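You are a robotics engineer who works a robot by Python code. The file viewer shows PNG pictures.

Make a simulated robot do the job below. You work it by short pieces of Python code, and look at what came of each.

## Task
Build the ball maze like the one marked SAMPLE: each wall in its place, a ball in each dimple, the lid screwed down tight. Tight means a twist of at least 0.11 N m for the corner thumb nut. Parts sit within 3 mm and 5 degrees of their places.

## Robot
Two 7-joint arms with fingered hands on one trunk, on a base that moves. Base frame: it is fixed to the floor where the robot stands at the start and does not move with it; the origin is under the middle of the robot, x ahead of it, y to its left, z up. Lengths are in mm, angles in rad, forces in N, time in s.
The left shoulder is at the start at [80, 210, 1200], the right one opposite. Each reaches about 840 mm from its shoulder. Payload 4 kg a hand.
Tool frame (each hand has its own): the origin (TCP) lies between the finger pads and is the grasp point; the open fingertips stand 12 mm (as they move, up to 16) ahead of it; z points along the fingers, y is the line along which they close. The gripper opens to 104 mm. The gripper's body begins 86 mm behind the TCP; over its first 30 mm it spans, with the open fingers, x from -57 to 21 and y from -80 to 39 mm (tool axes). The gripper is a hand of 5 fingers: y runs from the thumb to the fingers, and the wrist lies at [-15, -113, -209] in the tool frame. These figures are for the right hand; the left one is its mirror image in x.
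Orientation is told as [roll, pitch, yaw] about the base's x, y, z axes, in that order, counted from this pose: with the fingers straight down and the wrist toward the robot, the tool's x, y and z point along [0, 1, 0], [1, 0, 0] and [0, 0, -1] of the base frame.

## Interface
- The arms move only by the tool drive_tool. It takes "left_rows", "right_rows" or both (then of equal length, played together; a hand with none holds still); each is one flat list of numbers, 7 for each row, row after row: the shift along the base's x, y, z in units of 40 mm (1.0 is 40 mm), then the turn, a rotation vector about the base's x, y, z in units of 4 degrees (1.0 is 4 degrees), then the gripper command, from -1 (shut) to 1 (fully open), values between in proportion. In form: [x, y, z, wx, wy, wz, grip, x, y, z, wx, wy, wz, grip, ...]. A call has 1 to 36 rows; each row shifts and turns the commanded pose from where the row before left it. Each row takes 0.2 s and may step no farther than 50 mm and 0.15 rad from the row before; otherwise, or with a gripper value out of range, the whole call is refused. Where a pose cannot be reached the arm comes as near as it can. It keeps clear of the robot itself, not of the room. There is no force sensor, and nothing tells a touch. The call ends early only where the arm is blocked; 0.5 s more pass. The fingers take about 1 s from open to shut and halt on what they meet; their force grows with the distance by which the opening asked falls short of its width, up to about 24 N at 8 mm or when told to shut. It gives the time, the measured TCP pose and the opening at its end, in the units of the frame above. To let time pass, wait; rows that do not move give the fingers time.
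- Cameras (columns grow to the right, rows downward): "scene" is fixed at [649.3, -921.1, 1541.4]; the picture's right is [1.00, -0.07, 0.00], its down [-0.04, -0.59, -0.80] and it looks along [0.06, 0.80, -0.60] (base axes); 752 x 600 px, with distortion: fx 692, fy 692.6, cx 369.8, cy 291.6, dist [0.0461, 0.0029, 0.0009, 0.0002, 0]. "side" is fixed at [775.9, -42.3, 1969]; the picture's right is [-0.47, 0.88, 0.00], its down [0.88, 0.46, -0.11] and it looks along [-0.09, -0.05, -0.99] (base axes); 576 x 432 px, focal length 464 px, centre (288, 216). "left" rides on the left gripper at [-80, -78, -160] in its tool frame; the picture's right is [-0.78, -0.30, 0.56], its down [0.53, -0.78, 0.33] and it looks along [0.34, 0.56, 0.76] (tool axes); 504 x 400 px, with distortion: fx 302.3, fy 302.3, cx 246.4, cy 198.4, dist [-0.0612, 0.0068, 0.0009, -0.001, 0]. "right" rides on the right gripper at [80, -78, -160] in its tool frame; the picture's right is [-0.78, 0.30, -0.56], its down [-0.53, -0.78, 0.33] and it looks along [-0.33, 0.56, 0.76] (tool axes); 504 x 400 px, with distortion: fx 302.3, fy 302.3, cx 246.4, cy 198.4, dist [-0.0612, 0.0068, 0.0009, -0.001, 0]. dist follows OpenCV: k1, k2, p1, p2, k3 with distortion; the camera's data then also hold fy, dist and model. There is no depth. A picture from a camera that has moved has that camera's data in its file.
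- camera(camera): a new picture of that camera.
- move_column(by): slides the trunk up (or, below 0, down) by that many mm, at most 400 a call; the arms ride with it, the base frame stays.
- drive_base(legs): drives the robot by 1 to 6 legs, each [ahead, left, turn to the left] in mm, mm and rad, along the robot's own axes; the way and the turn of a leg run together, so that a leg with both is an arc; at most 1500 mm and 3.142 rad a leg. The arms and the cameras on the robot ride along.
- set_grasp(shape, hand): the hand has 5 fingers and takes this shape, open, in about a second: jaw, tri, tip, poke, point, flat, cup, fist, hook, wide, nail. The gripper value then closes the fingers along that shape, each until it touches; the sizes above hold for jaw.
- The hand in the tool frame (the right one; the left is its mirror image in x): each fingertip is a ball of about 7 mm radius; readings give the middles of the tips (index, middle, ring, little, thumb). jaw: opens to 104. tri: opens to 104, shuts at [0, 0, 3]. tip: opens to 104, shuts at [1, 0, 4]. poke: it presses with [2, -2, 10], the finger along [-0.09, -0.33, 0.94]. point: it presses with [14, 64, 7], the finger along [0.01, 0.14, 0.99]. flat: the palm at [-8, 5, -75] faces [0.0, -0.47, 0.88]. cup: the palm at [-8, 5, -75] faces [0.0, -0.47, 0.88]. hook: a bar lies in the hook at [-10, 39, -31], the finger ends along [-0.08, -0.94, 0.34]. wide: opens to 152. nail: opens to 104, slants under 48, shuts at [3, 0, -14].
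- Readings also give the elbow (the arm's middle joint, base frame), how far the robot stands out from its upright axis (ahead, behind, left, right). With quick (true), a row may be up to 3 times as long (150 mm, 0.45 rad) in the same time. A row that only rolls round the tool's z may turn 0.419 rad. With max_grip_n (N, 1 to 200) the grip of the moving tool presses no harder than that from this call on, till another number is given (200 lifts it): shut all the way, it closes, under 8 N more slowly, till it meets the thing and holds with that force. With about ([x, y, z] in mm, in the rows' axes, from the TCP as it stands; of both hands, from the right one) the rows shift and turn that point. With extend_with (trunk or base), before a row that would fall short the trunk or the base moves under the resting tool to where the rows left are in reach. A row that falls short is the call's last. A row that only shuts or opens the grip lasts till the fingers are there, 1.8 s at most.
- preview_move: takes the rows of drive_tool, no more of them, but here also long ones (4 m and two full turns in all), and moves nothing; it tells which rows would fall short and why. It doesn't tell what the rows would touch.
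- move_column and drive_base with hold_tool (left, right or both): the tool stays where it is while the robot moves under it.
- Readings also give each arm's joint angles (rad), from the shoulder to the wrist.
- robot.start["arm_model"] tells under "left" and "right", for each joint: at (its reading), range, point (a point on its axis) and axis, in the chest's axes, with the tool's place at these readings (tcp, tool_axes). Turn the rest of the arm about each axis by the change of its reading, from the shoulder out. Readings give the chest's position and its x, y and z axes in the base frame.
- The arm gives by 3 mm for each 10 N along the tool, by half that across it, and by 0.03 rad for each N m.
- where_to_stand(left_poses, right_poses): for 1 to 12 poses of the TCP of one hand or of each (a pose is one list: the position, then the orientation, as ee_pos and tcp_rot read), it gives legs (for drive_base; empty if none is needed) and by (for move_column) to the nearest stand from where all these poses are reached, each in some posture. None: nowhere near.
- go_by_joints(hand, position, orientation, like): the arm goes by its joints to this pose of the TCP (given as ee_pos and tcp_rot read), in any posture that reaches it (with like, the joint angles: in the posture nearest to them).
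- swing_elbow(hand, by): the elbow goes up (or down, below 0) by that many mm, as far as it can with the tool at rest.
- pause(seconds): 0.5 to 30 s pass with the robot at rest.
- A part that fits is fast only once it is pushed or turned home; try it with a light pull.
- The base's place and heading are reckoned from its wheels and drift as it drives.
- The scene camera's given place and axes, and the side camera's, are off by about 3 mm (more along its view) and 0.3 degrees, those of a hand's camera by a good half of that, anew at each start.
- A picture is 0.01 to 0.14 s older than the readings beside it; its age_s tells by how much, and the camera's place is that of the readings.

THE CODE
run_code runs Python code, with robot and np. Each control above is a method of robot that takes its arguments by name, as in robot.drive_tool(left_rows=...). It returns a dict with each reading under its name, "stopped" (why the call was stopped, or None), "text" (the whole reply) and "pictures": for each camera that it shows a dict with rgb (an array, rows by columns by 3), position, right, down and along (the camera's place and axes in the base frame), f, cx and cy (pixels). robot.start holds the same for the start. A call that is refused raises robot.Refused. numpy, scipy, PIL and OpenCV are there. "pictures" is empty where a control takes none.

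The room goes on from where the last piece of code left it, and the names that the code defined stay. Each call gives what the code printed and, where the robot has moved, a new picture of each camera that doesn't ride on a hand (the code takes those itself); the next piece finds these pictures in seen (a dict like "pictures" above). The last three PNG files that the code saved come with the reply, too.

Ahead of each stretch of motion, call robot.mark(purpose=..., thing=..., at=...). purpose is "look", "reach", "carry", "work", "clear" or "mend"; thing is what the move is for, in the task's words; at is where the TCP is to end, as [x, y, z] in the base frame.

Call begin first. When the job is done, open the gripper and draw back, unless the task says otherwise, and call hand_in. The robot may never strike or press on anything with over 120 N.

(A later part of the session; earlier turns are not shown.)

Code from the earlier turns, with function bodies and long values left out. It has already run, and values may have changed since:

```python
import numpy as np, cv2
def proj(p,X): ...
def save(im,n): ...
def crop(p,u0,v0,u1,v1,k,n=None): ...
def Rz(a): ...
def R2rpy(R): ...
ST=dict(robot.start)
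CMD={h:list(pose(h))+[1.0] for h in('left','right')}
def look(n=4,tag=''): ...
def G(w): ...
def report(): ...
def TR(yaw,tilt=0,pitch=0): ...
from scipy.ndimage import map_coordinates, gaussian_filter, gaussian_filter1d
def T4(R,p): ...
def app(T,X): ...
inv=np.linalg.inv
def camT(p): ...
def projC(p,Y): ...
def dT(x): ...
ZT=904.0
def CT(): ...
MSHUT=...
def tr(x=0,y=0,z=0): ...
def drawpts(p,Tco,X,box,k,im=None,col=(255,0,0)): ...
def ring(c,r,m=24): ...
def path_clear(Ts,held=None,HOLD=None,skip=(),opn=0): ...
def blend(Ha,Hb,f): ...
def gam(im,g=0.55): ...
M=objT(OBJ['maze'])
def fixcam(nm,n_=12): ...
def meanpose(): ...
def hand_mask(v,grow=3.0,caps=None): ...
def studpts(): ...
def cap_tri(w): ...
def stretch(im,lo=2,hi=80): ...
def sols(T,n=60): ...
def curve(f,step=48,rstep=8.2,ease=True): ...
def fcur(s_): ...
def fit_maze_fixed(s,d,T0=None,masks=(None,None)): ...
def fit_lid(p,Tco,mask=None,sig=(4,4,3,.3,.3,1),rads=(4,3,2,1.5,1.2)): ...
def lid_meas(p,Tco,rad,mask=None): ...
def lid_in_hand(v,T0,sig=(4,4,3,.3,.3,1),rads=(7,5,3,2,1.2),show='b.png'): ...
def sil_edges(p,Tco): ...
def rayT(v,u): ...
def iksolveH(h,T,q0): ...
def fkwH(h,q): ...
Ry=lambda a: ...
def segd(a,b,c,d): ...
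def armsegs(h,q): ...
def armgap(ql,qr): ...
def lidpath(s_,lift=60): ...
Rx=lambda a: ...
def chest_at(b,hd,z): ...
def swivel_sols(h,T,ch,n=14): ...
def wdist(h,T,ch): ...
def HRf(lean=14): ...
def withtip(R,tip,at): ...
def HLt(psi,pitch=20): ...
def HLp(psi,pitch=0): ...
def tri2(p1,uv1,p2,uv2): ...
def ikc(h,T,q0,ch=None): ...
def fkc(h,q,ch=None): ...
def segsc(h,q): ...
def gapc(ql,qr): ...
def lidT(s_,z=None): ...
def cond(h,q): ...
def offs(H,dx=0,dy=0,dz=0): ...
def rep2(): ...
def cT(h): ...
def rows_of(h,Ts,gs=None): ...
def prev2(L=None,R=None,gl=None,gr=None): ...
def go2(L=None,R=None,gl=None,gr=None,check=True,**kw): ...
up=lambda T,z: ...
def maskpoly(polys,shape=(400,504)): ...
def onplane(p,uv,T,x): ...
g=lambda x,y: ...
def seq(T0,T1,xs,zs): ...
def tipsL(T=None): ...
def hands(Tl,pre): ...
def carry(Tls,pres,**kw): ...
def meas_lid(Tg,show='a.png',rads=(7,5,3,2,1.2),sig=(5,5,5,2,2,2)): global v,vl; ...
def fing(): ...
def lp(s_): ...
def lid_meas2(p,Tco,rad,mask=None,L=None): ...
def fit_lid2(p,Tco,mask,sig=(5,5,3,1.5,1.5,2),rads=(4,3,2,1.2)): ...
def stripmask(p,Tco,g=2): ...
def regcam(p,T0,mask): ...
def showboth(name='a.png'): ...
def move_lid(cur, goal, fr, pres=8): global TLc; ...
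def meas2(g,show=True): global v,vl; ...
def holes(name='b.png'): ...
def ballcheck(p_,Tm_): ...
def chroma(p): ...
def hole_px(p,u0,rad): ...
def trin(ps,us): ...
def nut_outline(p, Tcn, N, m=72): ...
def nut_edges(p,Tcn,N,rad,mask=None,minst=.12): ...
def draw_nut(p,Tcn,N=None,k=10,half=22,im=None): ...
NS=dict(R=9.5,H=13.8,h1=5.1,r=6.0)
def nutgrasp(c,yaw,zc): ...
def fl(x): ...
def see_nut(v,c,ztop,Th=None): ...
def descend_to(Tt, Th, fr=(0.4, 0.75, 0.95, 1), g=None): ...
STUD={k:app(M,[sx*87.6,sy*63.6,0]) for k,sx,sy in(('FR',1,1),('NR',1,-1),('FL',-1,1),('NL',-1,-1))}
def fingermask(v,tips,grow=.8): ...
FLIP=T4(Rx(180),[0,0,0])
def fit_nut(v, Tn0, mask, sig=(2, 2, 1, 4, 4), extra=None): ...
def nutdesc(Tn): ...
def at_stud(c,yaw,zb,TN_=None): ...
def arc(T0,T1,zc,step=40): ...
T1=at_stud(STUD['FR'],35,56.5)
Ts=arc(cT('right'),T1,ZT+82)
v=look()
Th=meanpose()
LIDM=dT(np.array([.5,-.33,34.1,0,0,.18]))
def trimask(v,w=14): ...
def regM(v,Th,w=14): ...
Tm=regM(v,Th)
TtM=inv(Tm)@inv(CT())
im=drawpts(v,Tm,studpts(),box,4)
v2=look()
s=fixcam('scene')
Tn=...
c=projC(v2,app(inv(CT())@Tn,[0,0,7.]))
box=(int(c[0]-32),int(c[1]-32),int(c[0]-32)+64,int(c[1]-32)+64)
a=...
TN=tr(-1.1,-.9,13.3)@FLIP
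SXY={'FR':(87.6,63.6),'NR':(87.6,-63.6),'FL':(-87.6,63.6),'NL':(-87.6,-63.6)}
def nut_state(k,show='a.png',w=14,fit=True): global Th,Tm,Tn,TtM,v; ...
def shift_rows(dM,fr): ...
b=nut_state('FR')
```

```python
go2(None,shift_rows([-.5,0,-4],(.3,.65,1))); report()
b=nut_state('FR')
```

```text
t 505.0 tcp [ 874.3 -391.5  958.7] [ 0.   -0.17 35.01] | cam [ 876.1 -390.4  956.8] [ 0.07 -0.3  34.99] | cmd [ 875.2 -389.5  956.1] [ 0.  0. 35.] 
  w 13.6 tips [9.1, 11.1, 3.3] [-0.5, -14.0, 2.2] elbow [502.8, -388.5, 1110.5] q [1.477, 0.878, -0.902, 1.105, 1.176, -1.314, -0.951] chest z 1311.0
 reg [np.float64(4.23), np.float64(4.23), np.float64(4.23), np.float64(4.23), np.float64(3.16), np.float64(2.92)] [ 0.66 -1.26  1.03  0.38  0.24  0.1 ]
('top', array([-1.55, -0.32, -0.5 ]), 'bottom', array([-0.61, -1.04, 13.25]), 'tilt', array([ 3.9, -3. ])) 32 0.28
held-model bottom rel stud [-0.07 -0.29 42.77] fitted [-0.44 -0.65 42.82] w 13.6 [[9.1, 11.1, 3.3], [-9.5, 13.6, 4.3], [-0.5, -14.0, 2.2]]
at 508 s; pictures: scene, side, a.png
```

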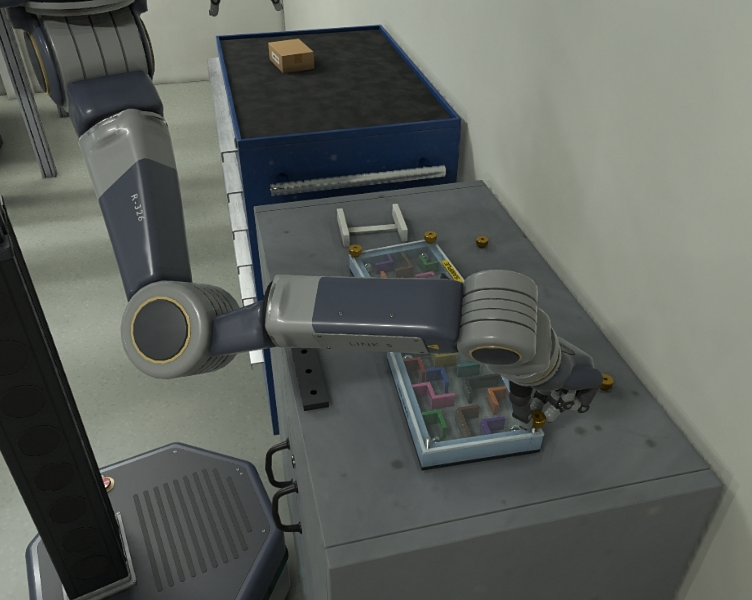

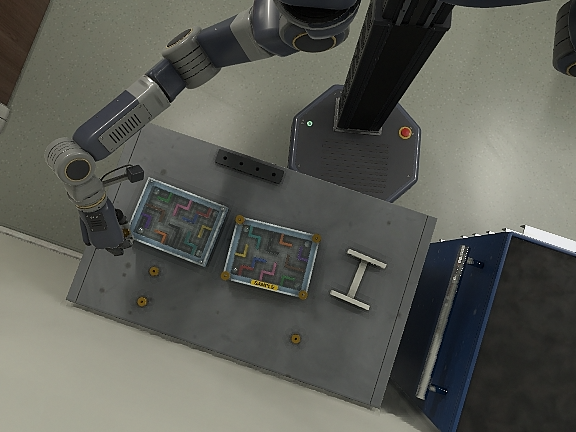

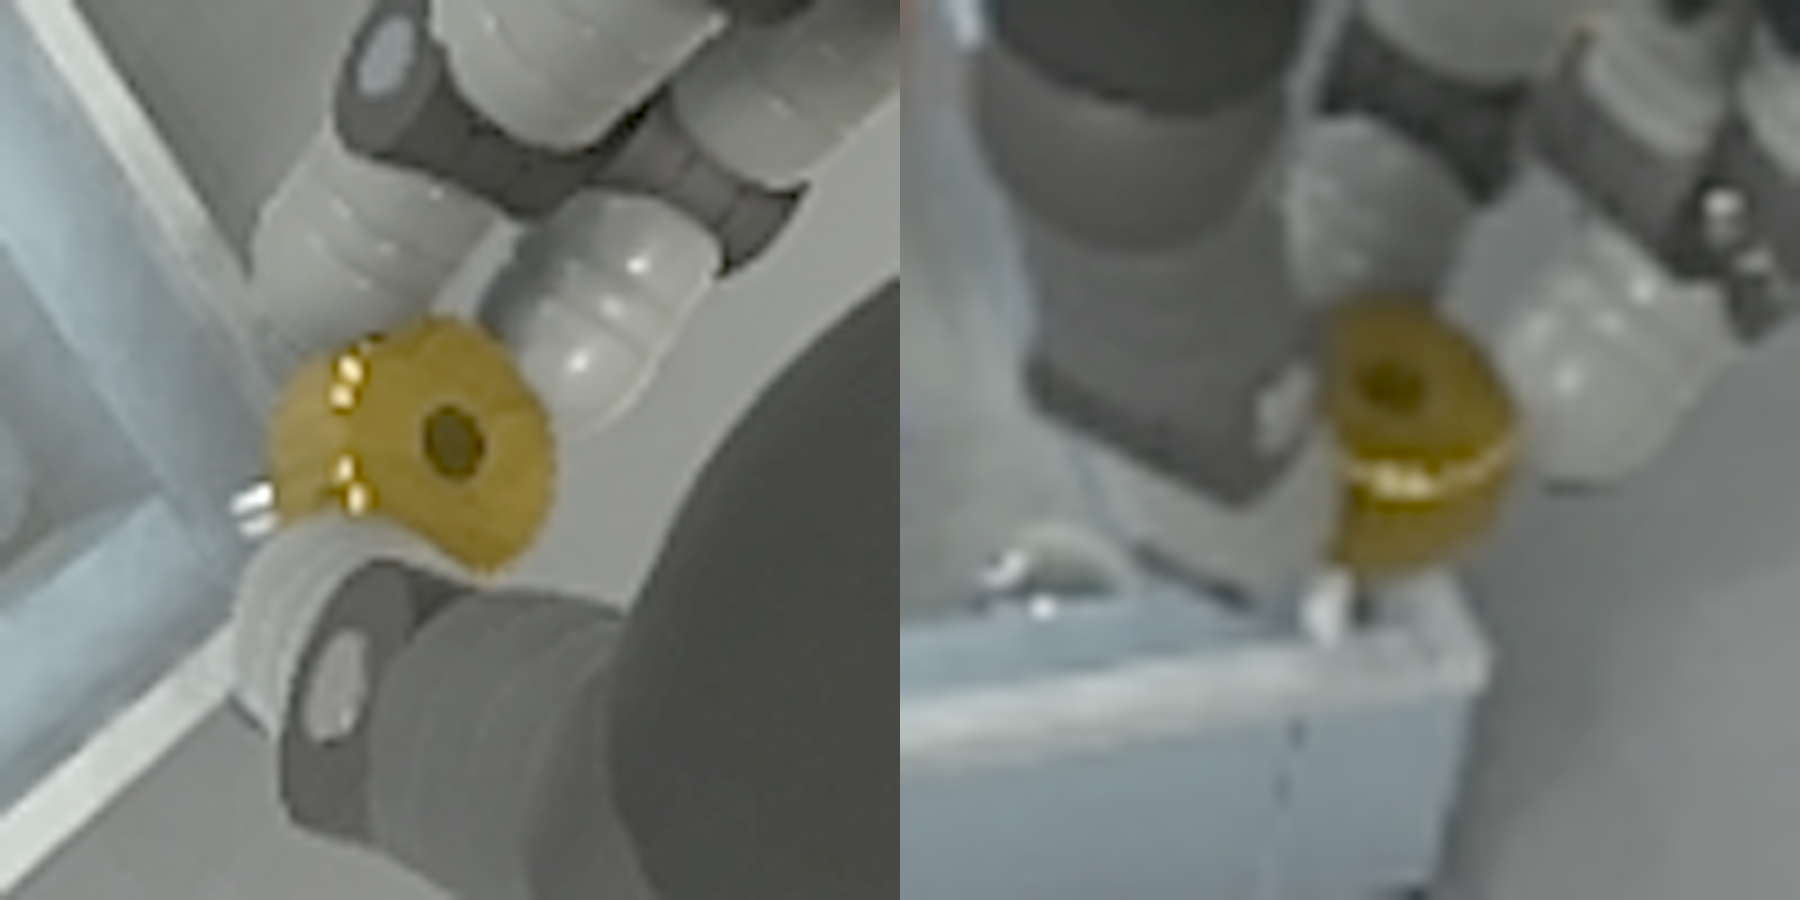

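```python
go2(None,shift_rows([0,0,-4],(.33,.66,1))); report()
b=nut_state('FR')
```

```text
t 511.4 tcp [ 876.1 -390.3  952.7] [ 0.   -0.17 35.01] | cam [ 876.2 -390.4  951.9] [ 0.05 -0.32 35.08] | cmd [ 875.2 -389.5  952.1] [ 0.  0. 35.] 
  w 15.5 tips [9.1, 11.1, 3.3] [0.8, -14.4, 2.2] elbow [506.4, -388.0, 1108.1] q [1.475, 0.871, -0.902, 1.1, 1.175, -1.309, -0.958] chest z 1311.0
 reg [np.float64(4.15), np.float64(4.15), np.float64(4.15), np.float64(4.15), np.float64(3.83), np.float64(3.0)] [ 0.73 -0.05 -0.45  0.36  0.18  0.14]
('top', array([-1.67, -0.51, -0.51]), 'bottom', array([-1.53, -0.49, 13.29]), 'tilt', array([0.6, 0.1])) 33 0.26
held-model bottom rel stud [-0.44 -0.56 38.79] fitted [-0.26  0.01 38.8 ] w 15.5 [[9.1, 11.1, 3.3], [-9.2, 14.3, 3.3], [0.8, -14.4, 2.2]]
at 515 s; pictures: scene, side, a.png
```

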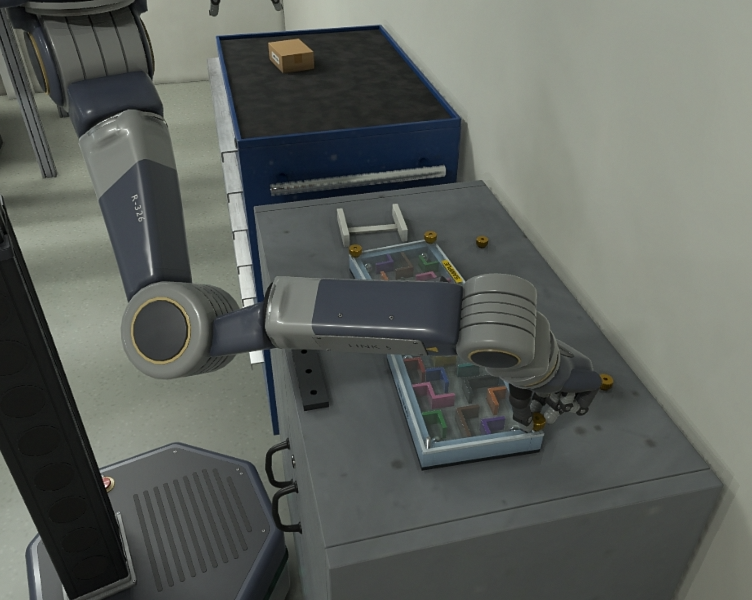

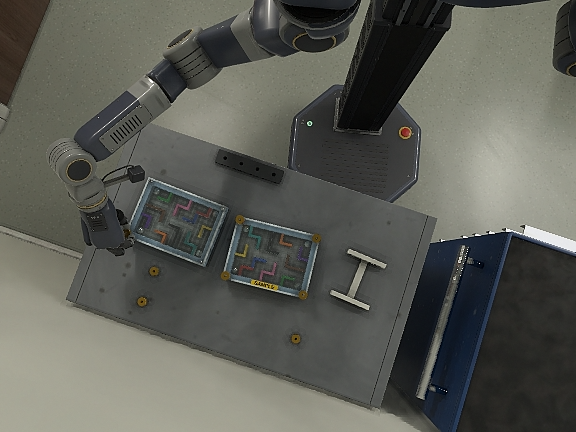

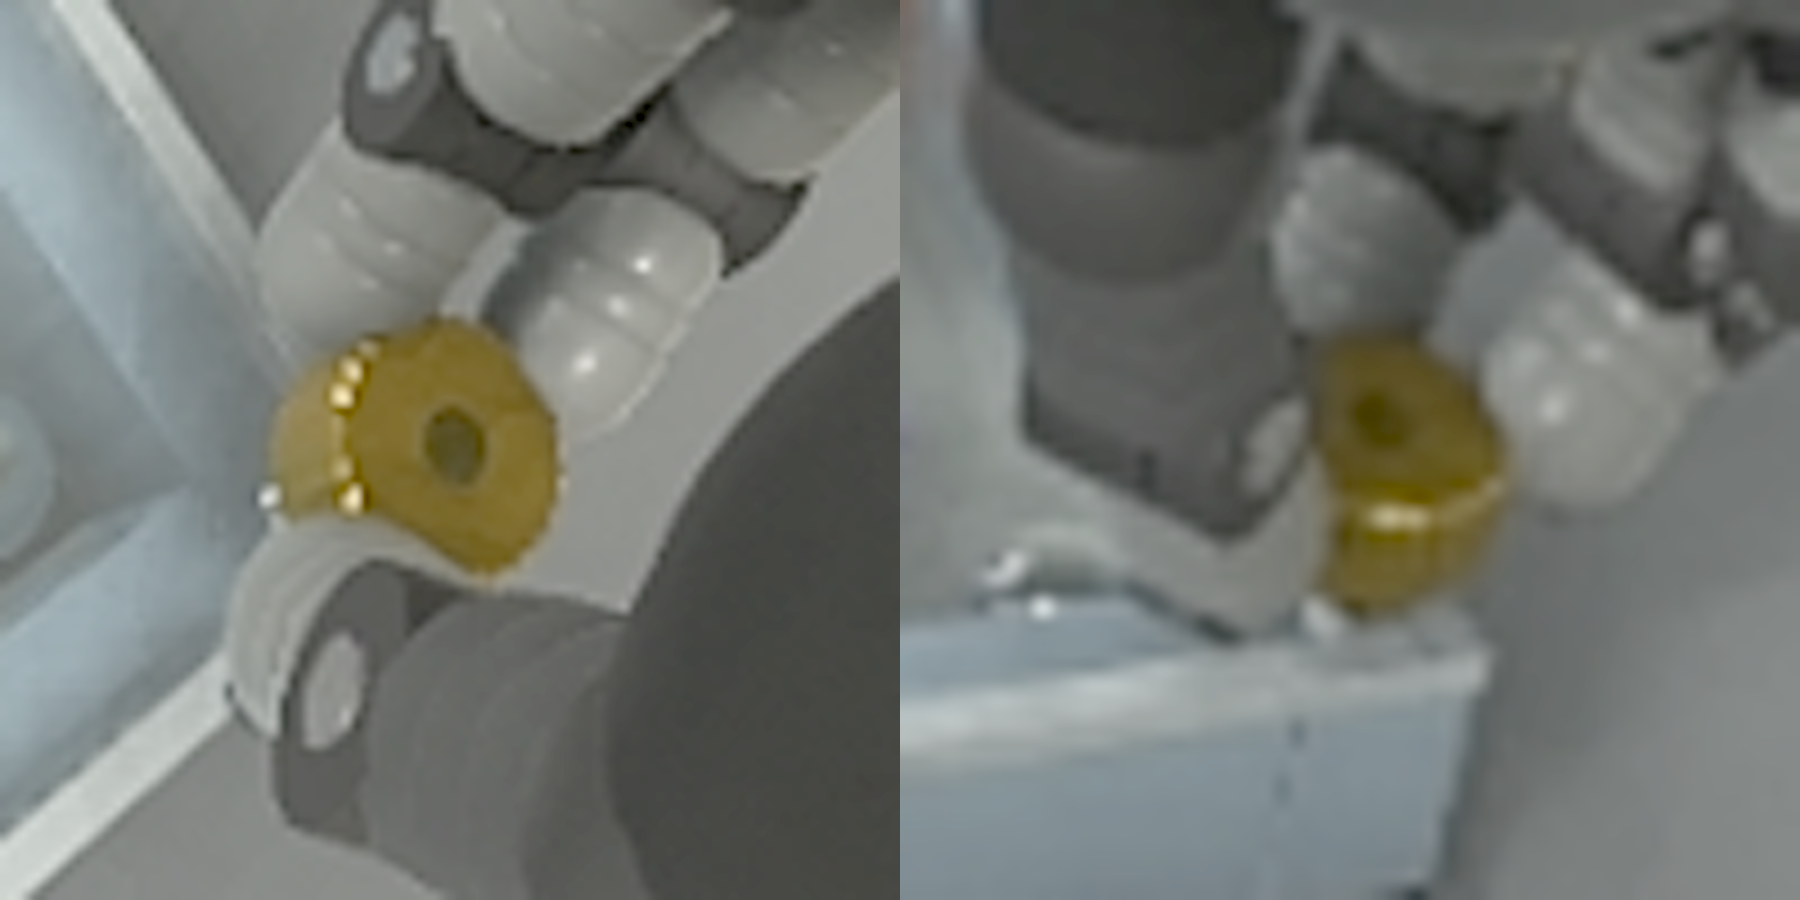

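```python
go2(None,shift_rows([0,0,-3],(.33,.66,1))); report()
b=nut_state('FR')
```

```text
t 517.7 tcp [ 874.5 -388.5  950.2] [ 0.   -0.17 35.01] | cam [ 876.6 -390.3  951.2] [ 0.02 -0.31 35.05] | cmd [ 875.2 -389.5  949.1] [ 0.  0. 35.] 
  w 13.8 tips [9.1, 11.1, 3.3] [-0.7, -13.7, 2.3] elbow [505.5, -387.5, 1109.5] q [1.475, 0.867, -0.902, 1.096, 1.173, -1.304, -0.963] chest z 1310.1
 reg [np.float64(3.91), np.float64(3.91), np.float64(3.91), np.float64(3.69), np.float64(3.15), np.float64(2.92)] [-0.11 -0.46  0.25  0.44  0.24  0.14]
('top', array([-1.54, -0.86, -0.51]), 'bottom', array([-1.37, -0.65, 13.29]), 'tilt', array([0.7, 0.9])) 33 0.23
held-model bottom rel stud [-0.65 -0.53 36.39] fitted [-0.53 -0.17 36.4 ] w 13.8 [[9.1, 11.1, 3.3], [-9.2, 14.3, 3.3], [-0.7, -13.7, 2.3]]
at 521 s; pictures: scene, side, a.png
```

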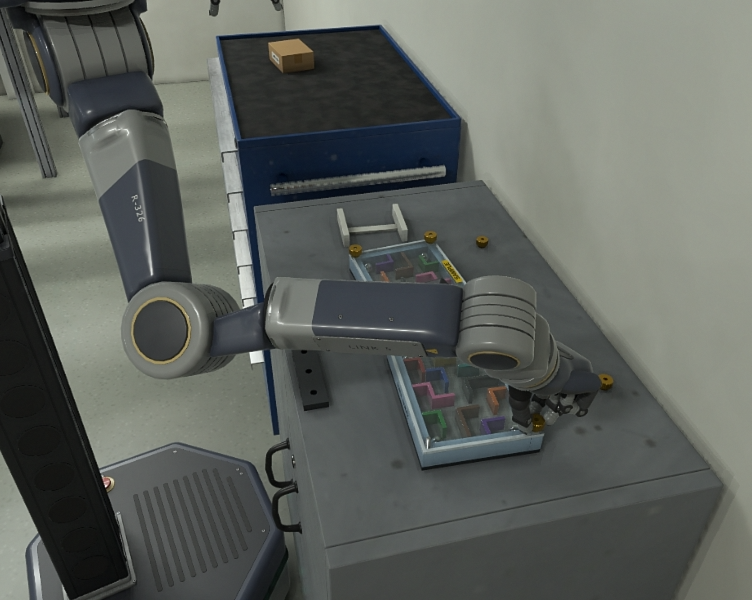

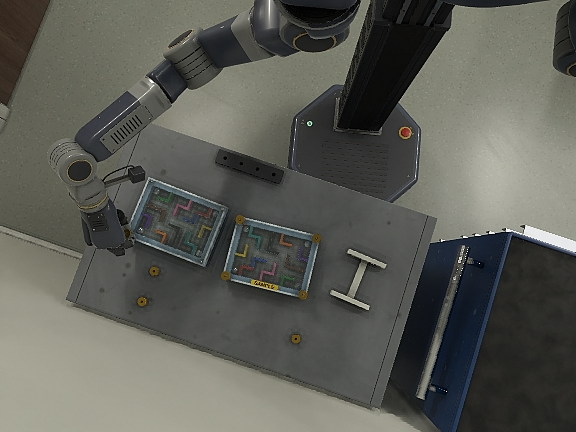

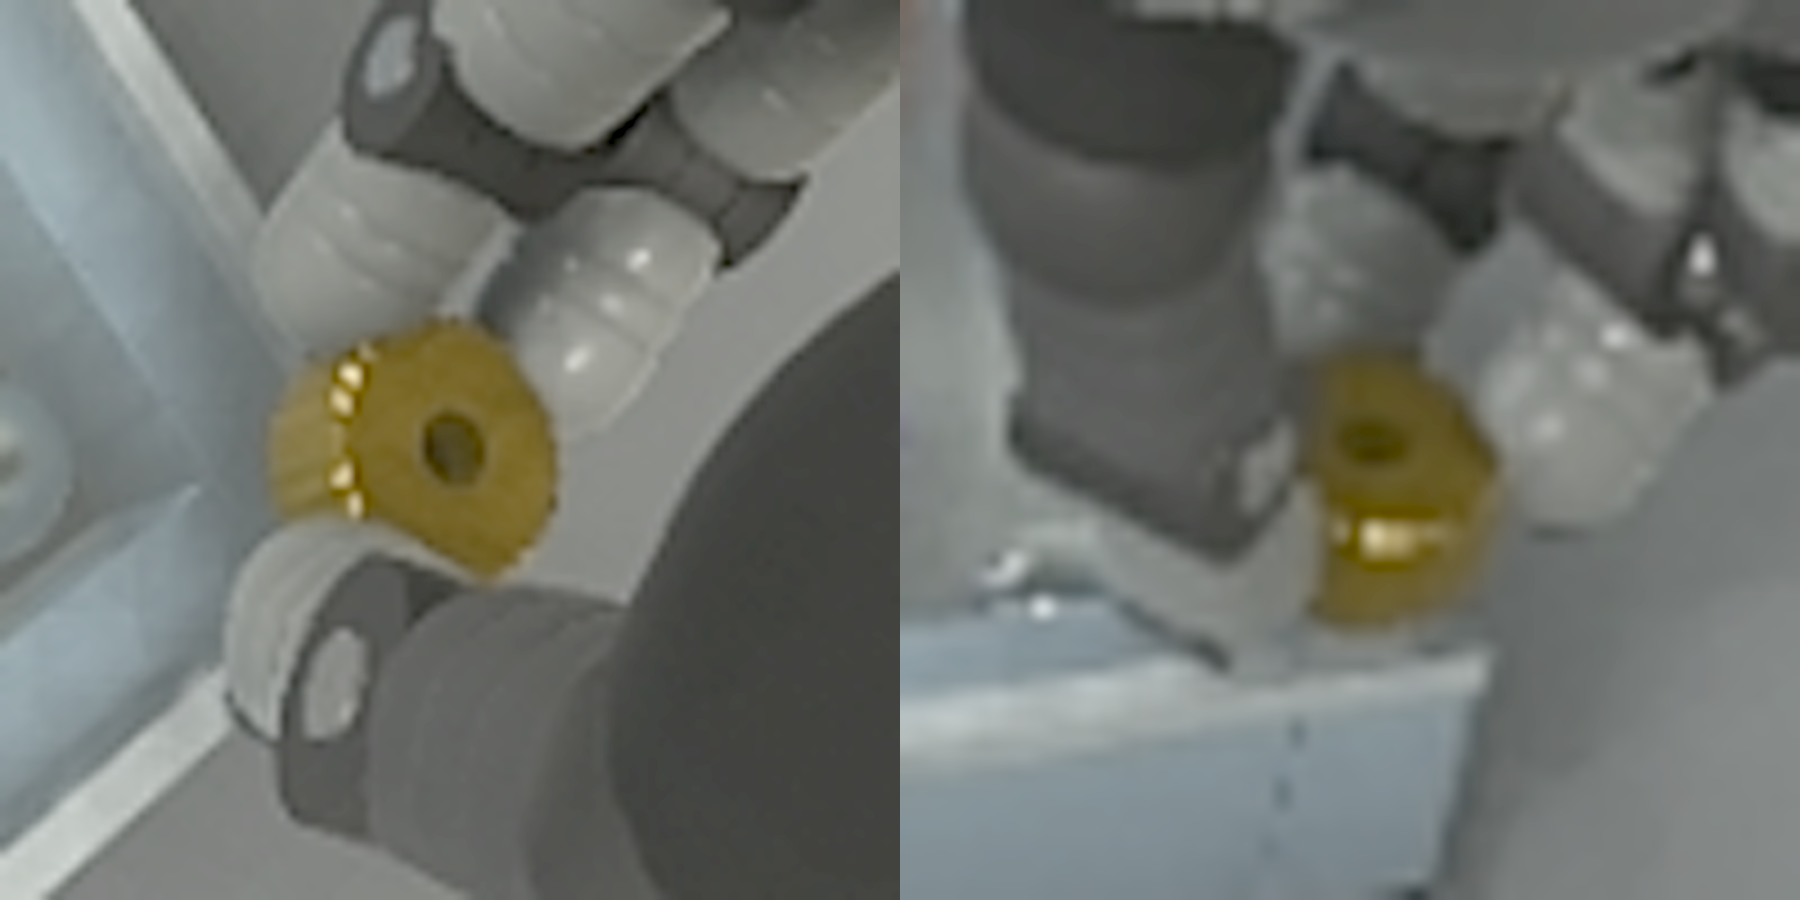

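```python
go2(None,shift_rows([.3,.2,-1.5],(.5,1))); report()
b=nut_state('FR')
```

```text
t 524.0 tcp [ 875.3 -388.7  949. ] [ 0.   -0.17 35.01] | cam [ 876.  -390.2  949.3] [-0.07 -0.32 35.06] | cmd [ 875.4 -389.8  947.6] [ 0.  0. 35.] 
  w 15.4 tips [9.1, 11.1, 3.3] [-0.3, -14.0, 2.5] elbow [505.5, -387.5, 1109.5] q [1.471, 0.867, -0.902, 1.091, 1.173, -1.3, -0.965] chest z 1311.1
 reg [np.float64(4.01), np.float64(4.01), np.float64(3.78), np.float64(3.33), np.float64(3.21), np.float64(3.01)] [ 0.03 -0.64 -0.47  0.5   0.22  0.16]
('top', array([-2.17, -0.56, -0.51]), 'bottom', array([-1.45, -0.21, 13.27]), 'tilt', array([3. , 1.5])) 33 0.33
held-model bottom rel stud [-0.69 -0.41 35.53] fitted [-0.71  0.36 35.56] w 15.4 [[9.1, 11.1, 3.3], [-9.2, 14.3, 3.3], [-0.3, -14.0, 2.5]]
at 527 s; pictures: scene, side, a.png
```

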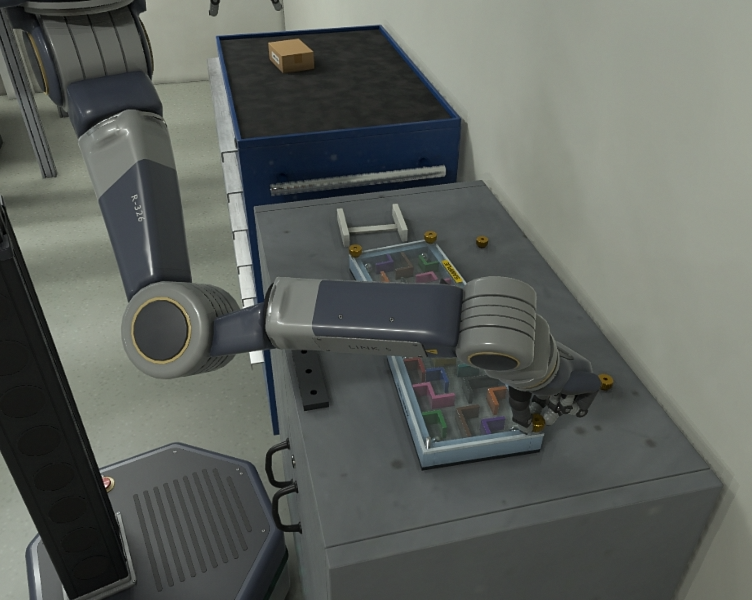

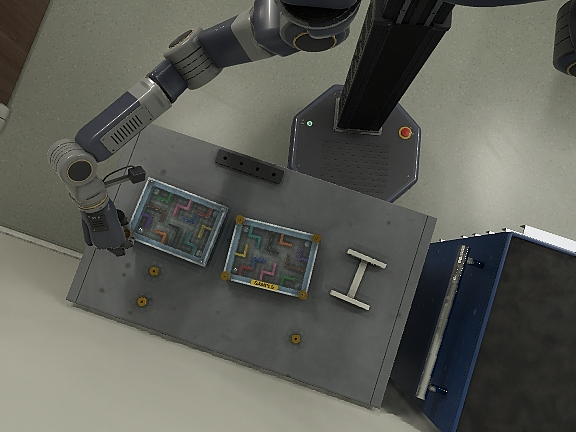

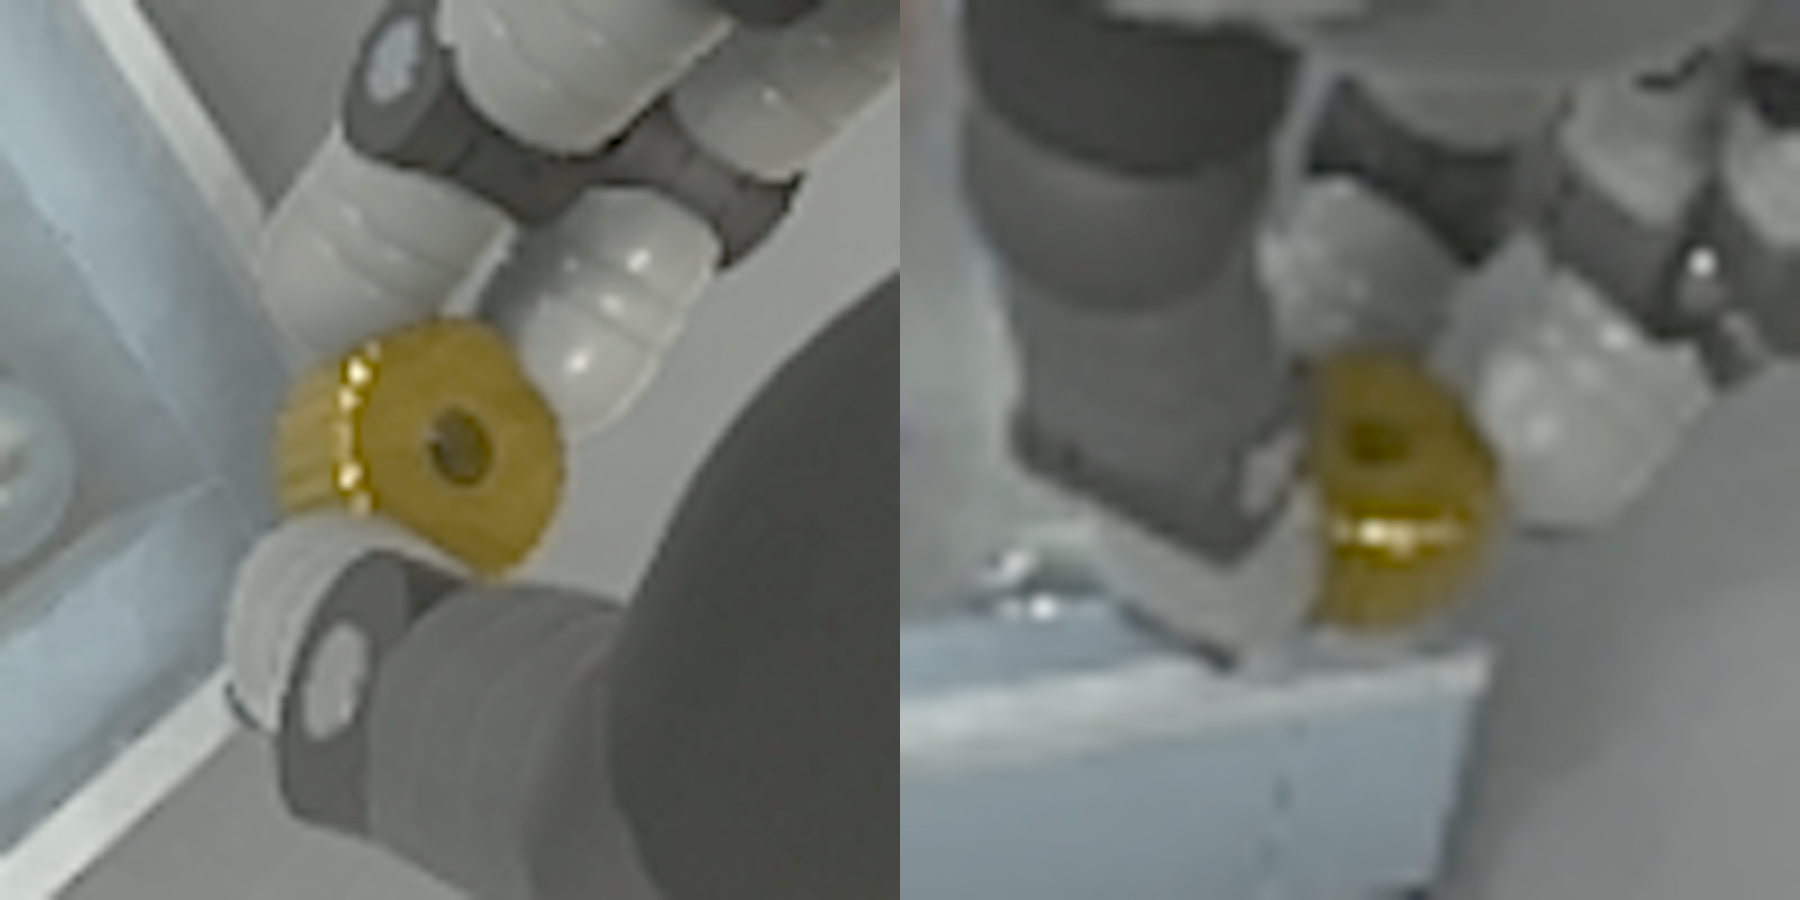

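```python
def turn_rows(ang,dz=0,piv=(-1.4,-.6,0),T0=None,step=8.4):
    T0=cT('right') if T0 is None else T0; c=app(T0,np.array(piv,float)); N=int(np.ceil(abs(ang)/step))+1
    w=np.ones(N); w[0]=w[-1]=.5; fr=np.cumsum(w)/w.sum()
    return [tr(c[0],c[1],dz*f)@T4(Rz(ang*f),[0,0,0])@tr(-c[0],-c[1],0)@T0 for f in fr]
robot.mark(purpose='work',thing='corner thumb nut',at=[float(x) for x in CMD['right'][0]])
vA=look(8)
go2(None,turn_rows(-135,-.5)); report()
s=fixcam('scene'); d=fixcam('side'); vB=look(8)
c=proj(s,app(M,[*SXY['FR'],48])); u0,v0_=int(c[0]-30),int(c[1]-30)
save(np.hstack([stretch(crop(vA,222,232,266,276,14)),stretch(crop(vB,222,232,266,276,14)),gam(cv2.resize(crop(s,u0,v0_,u0+60,v0_+60,10),(616,616)))]),'b.png')
save(gam(crop(vB,0,0,504,400,2)),'a.png')
```

```text
t 532.7 tcp [ 878.9 -391.5  948.9] [   0.23   -0.34 -100.32] | cam [ 877.1 -392.4  949.8] [   0.19   -0.43 -100.26] | cmd [ 877.  -392.1  947.1] [   0.    0. -100.] 
  w 13.7 tips [9.1, 11.1, 3.3] [1.0, -13.7, 1.9] elbow [589.5, -302.2, 1092.0] q [0.916, 0.815, -0.679, 1.061, -0.176, -1.834, 1.662] chest z 1309.9
at 538 s; pictures: scene, side, b.png, a.png
```

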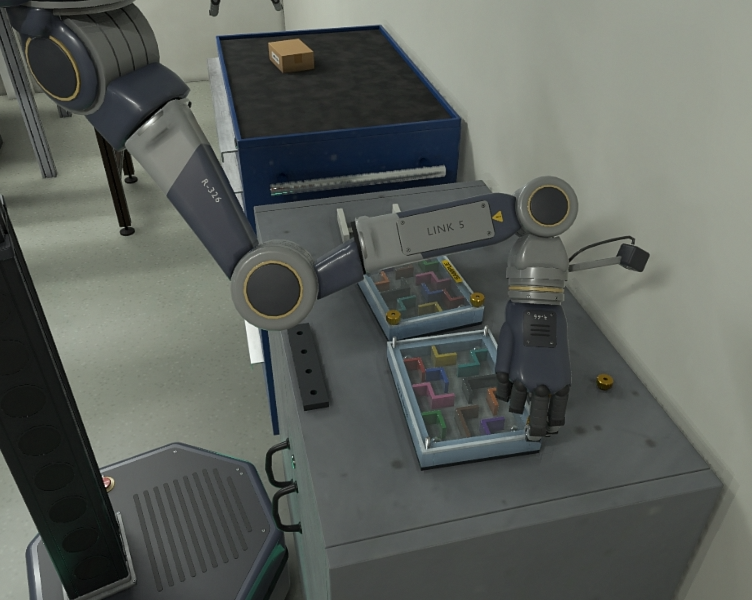

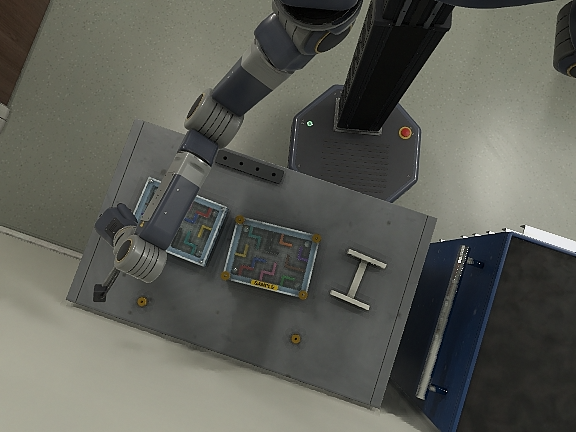

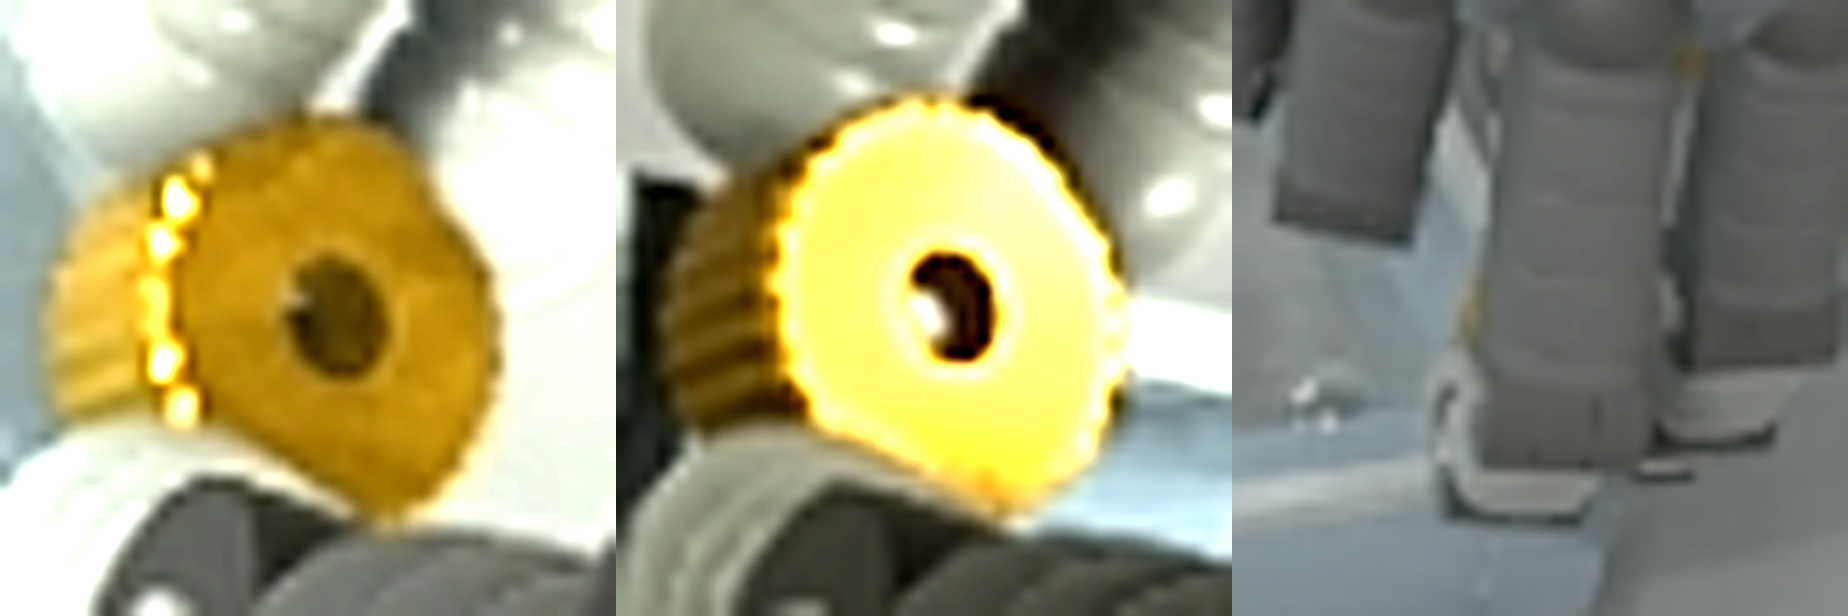

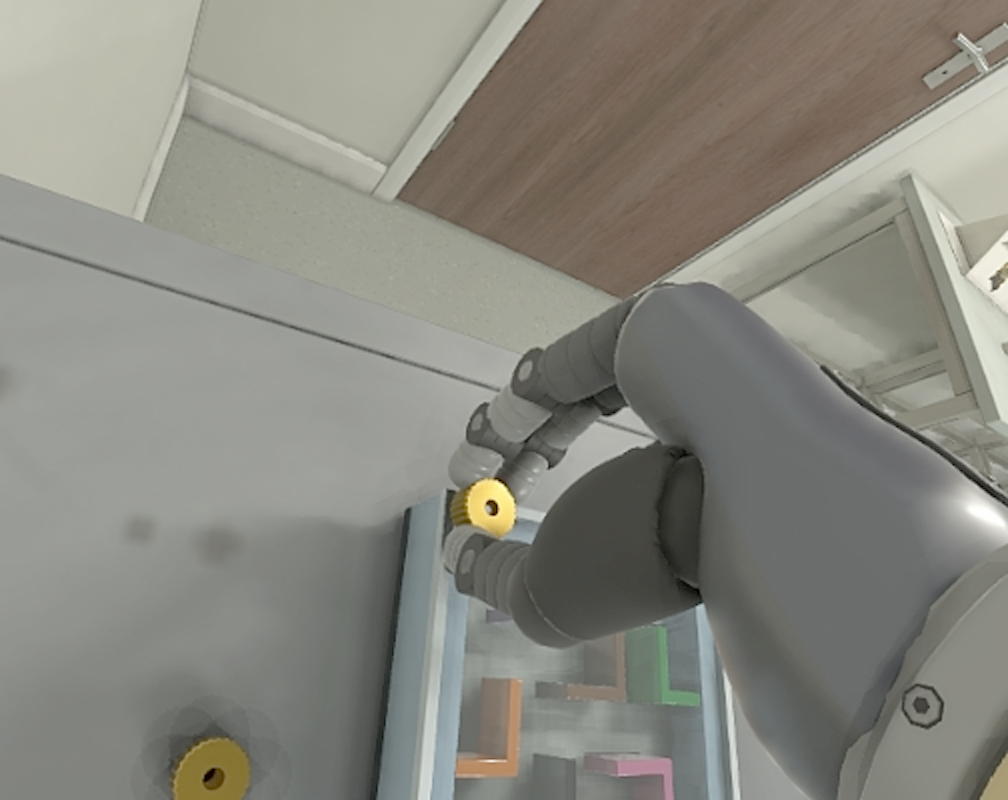

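```python
offA=(M@TtM)[:3,3]-np.array([875.4,-389.8,947.6]); print('true-cmd at yaw 35',offA.round(2))
b=nut_state('FR',show=None); offB=(M@TtM)[:3,3]-CMD['right'][0]; print('true-cmd at yaw -100',offB.round(2))
s=fixcam('scene'); d=fixcam('side')
def maze_shift(s,d,masks=(None,None)): return fit_maze_fixed(s,d,masks=masks)
_=maze_shift(s,d)
print(prev2(None,[T4(Rz(16*i)@cT('right')[:3,:3],CMD['right'][0]) for i in range(1,11)])[:120])
```

```text
true-cmd at yaw 35 [0.98 0.44 1.87]
 reg [np.float64(5.55), np.float64(5.55), np.float64(5.55), np.float64(5.55), np.float64(5.55), np.float64(5.55)] [ 0.    0.24  0.6  -0.06 -0.04 -0.11]
('top', array([-2.06,  0.31, -0.51]), 'bottom', array([-1.68,  0.94, 13.27]), 'tilt', array([1.6, 2.6])) 30 0.28
held-model bottom rel stud [-0.57  0.46 34.84] fitted [ 1.03 -0.62 34.87] w 13.7 [[9.1, 11.1, 3.3], [-9.4, 13.1, 2.7], [1.0, -13.7, 1.9]]
true-cmd at yaw -100 [0.98 0.29 1.65]
maze shift [ 0.53 -0.14 -0.22] [0.08 0.08 0.08] 0.21
every row is in reach
right fingertips at the last pose, as now bent (base frame): [[875.0, -378.0, 944.0], [892.0, -385
at 547 s; pictures: scene, side
```

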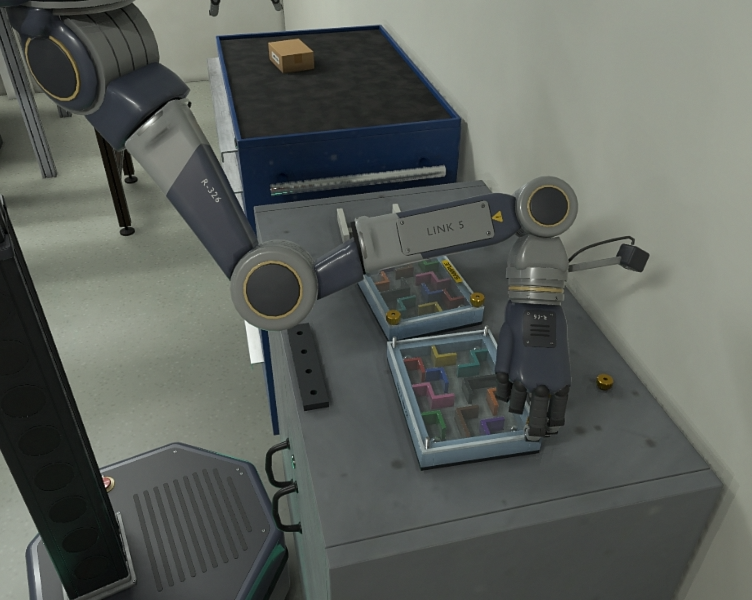

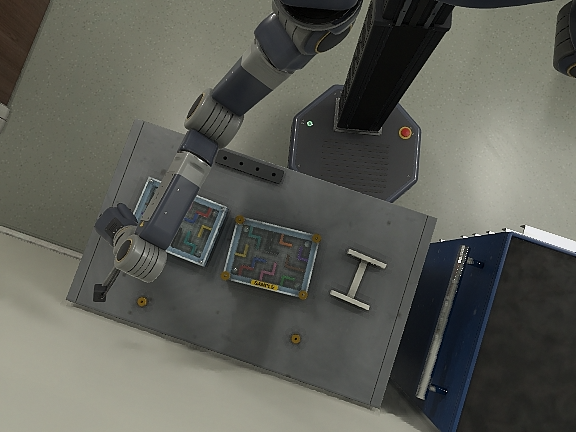

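```python
OFFS=np.array([1.0,.35,.7])
def yaw_now(): return np.degrees(R2rpy(CMD['right'][1]))[2]
def swing_back(k,yaw1,ztcp,w=30,step=17):
    c=STUD[k]; p=np.array([c[0],c[1],ZT+ztcp])-OFFS; y0=yaw_now()
    go2(None,[cT('right')],None,[G(w)],check=False)
    N=int(np.ceil(abs(yaw1-y0)/step)); Ts=[T4(TR(y0+6),p)]+[T4(TR(y),p) for y in np.linspace(y0+6,yaw1-6,N)[1:]]+[T4(TR(yaw1),p)]
    go2(None,Ts)
def nut_height(k,s=None):
    s=fixcam('scene',8) if s is None else s; X=app(M,[*SXY[k],48.5]); u=proj(s,X); u0,v0_=int(u[0]-20),int(u[1]-20)
    im=crop(s,u0,v0_,u0+40,v0_+40,20)
    for z,col in((47.9,(255,0,0)),(50.3,(0,255,255))): im=drawpts(s,inv(camT(s))@M,np.vstack([ring([*SXY[k],z],9.5,36),ring([*SXY[k],z],2.6,12)]),(u0,v0_,u0+40,v0_+40),20,im,col)
    return im
swing_back('FR',60,48.2); report()
v=look(8); Th=meanpose(); Tm=regM(v,Th,30); TtM=inv(Tm)@inv(CT()); print('tcp rel stud',(TtM[:3,3]-[*SXY['FR'],0]).round(2))
def nut_on_stud(v,Tm,k,tips=None):
    Tn0=CT()@Tm@tr(*SXY[k],35.0); Tn_,x_,nn,mad=fit_nut(v,Tn0,fingermask(v,v['tips']),sig=(.05,.05,3,1,1)); Tq=inv(CT()@Tm)@Tn_
    print('nut bottom z',Tq[2,3].round(2),'xy',(Tq[:2,3]-SXY[k]).round(2),nn,round(mad,2)); return Tn_
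Tn=nut_on_stud(v,Tm,'FR')
save(gam(np.hstack([cv2.resize(crop(v,215,225,275,285,14),(800,800)),nut_height('FR')])),'a.png')
```

```text
t 553.6 tcp [ 876.3 -391.4  950.2] [ 0.23 -0.23 60.16] | cam [ 876.2 -393.3  950.2] [ 0.13 -0.25 60.13] | cmd [ 875.7 -391.8  948.1] [ 0.  0. 60.] 
  w 31.0 tips [8.7, 22.3, 4.5] [0.2, -23.5, 2.7] elbow [546.6, -400.2, 1142.6] q [1.333, 1.023, -0.874, 0.768, 1.361, -1.497, -1.463] chest z 1310.3
 reg [np.float64(4.48), np.float64(4.48), np.float64(4.48), np.float64(4.11), np.float64(3.93), np.float64(3.36)] [ 1.43 -0.34  0.1   0.32  0.19 -0.25]
tcp rel stud [-1.17  0.79 49.1 ]
nut bottom z 35.96 xy [-0.14 -0.01] 65 0.31
at 557 s; pictures: scene, side, a.png
```

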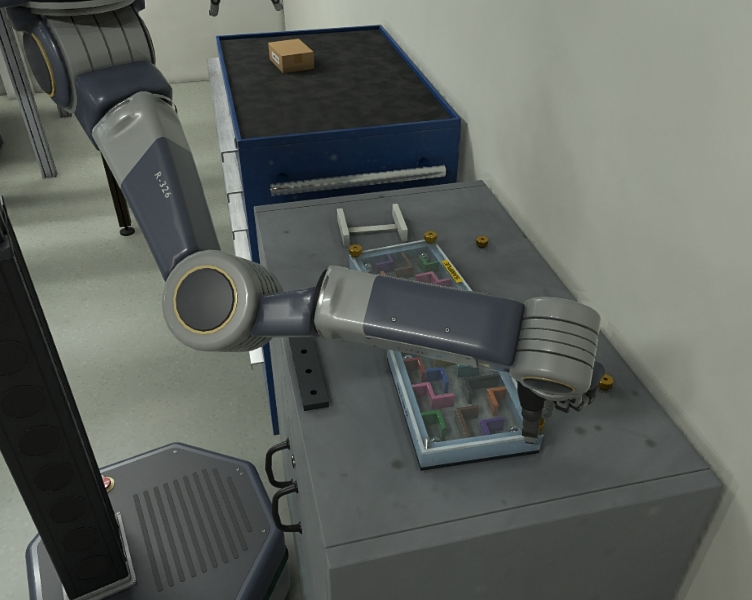

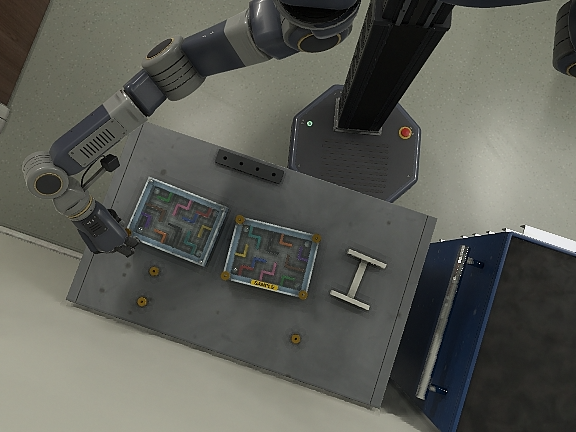

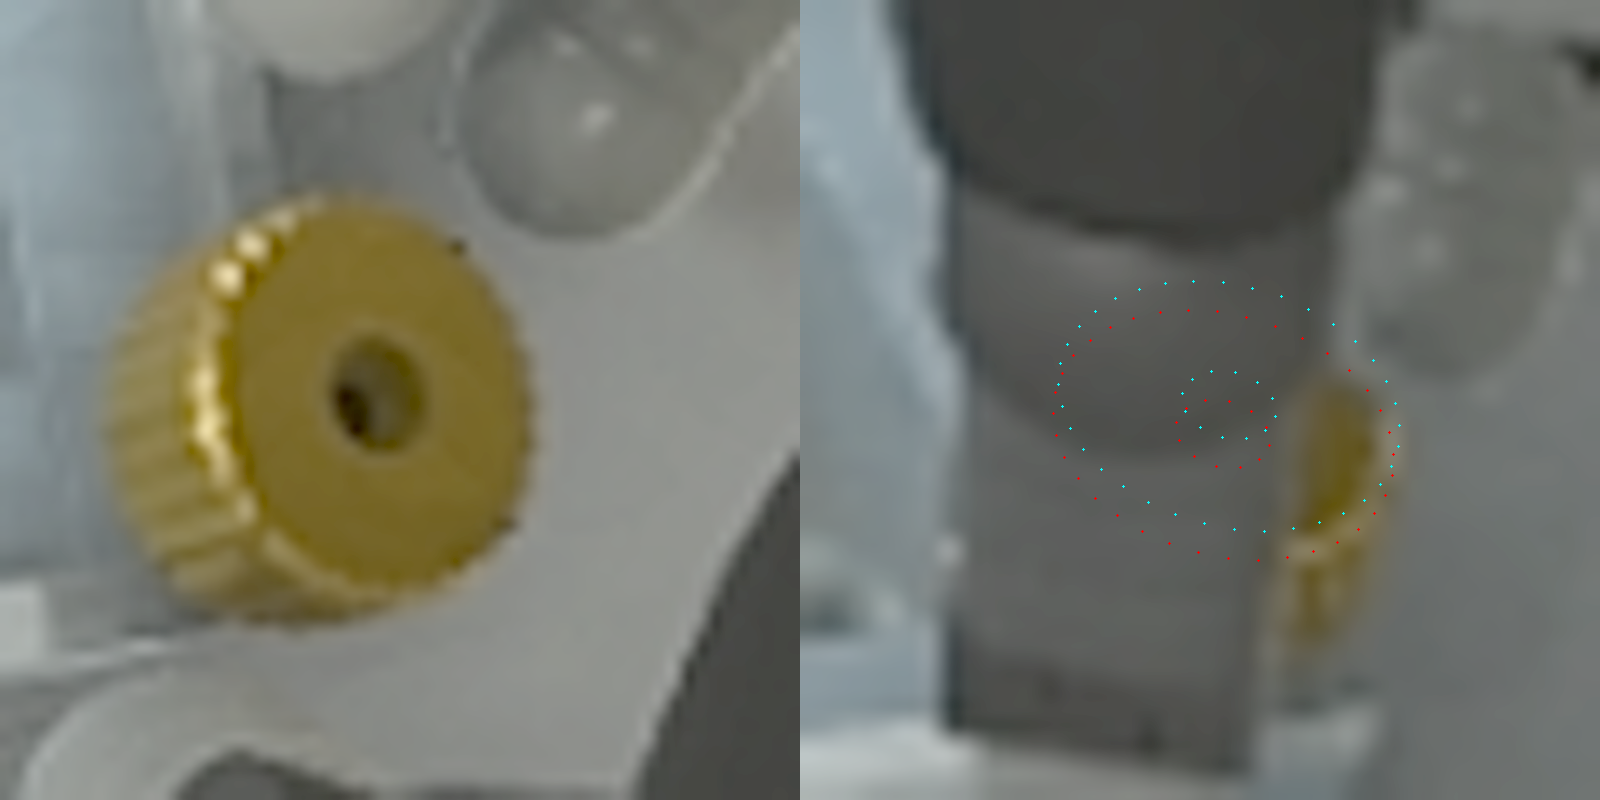

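```python
def topface(p,Tcn,S=240,R=10.5):
    g=np.linspace(-R,R,S); X,Y_=np.meshgrid(g,-g); P=np.stack([X,Y_,np.full_like(X,NS['H'])],-1).reshape(-1,3); u=projC(p,app(Tcn,P))
    a=p['f32'] if 'f32' in p else p['rgb'].astype(float)
    return map_coordinates(a[...,0]+a[...,1],[u[:,1],u[:,0]],order=3).reshape(S,S),np.hypot(X,Y_)
def grabf(n):
    ps=[robot.camera(camera='right')['pictures']['right'] for _ in range(n)]; p=dict(ps[-1]); p['f32']=np.mean([q['rgb'].astype(float) for q in ps],0); return p
def enh(im,rr,gain=22):
    m=((rr>3.8)&(rr<8.2)).astype(float); lo=gaussian_filter(im*m,14)/np.maximum(gaussian_filter(m,14),1e-3); return np.clip(128+gain*(im-lo)*m,0,255).astype(np.uint8)
p1=grabf(24); p2=grabf(24)
ims=[cv2.resize(enh(*topface(p_,inv(CT())@Tn)),None,fx=2.5,fy=2.5) for p_ in(p1,p2)]
save(np.hstack(ims),'a.png')
```

```text
at 566 s; pictures: a.png
```

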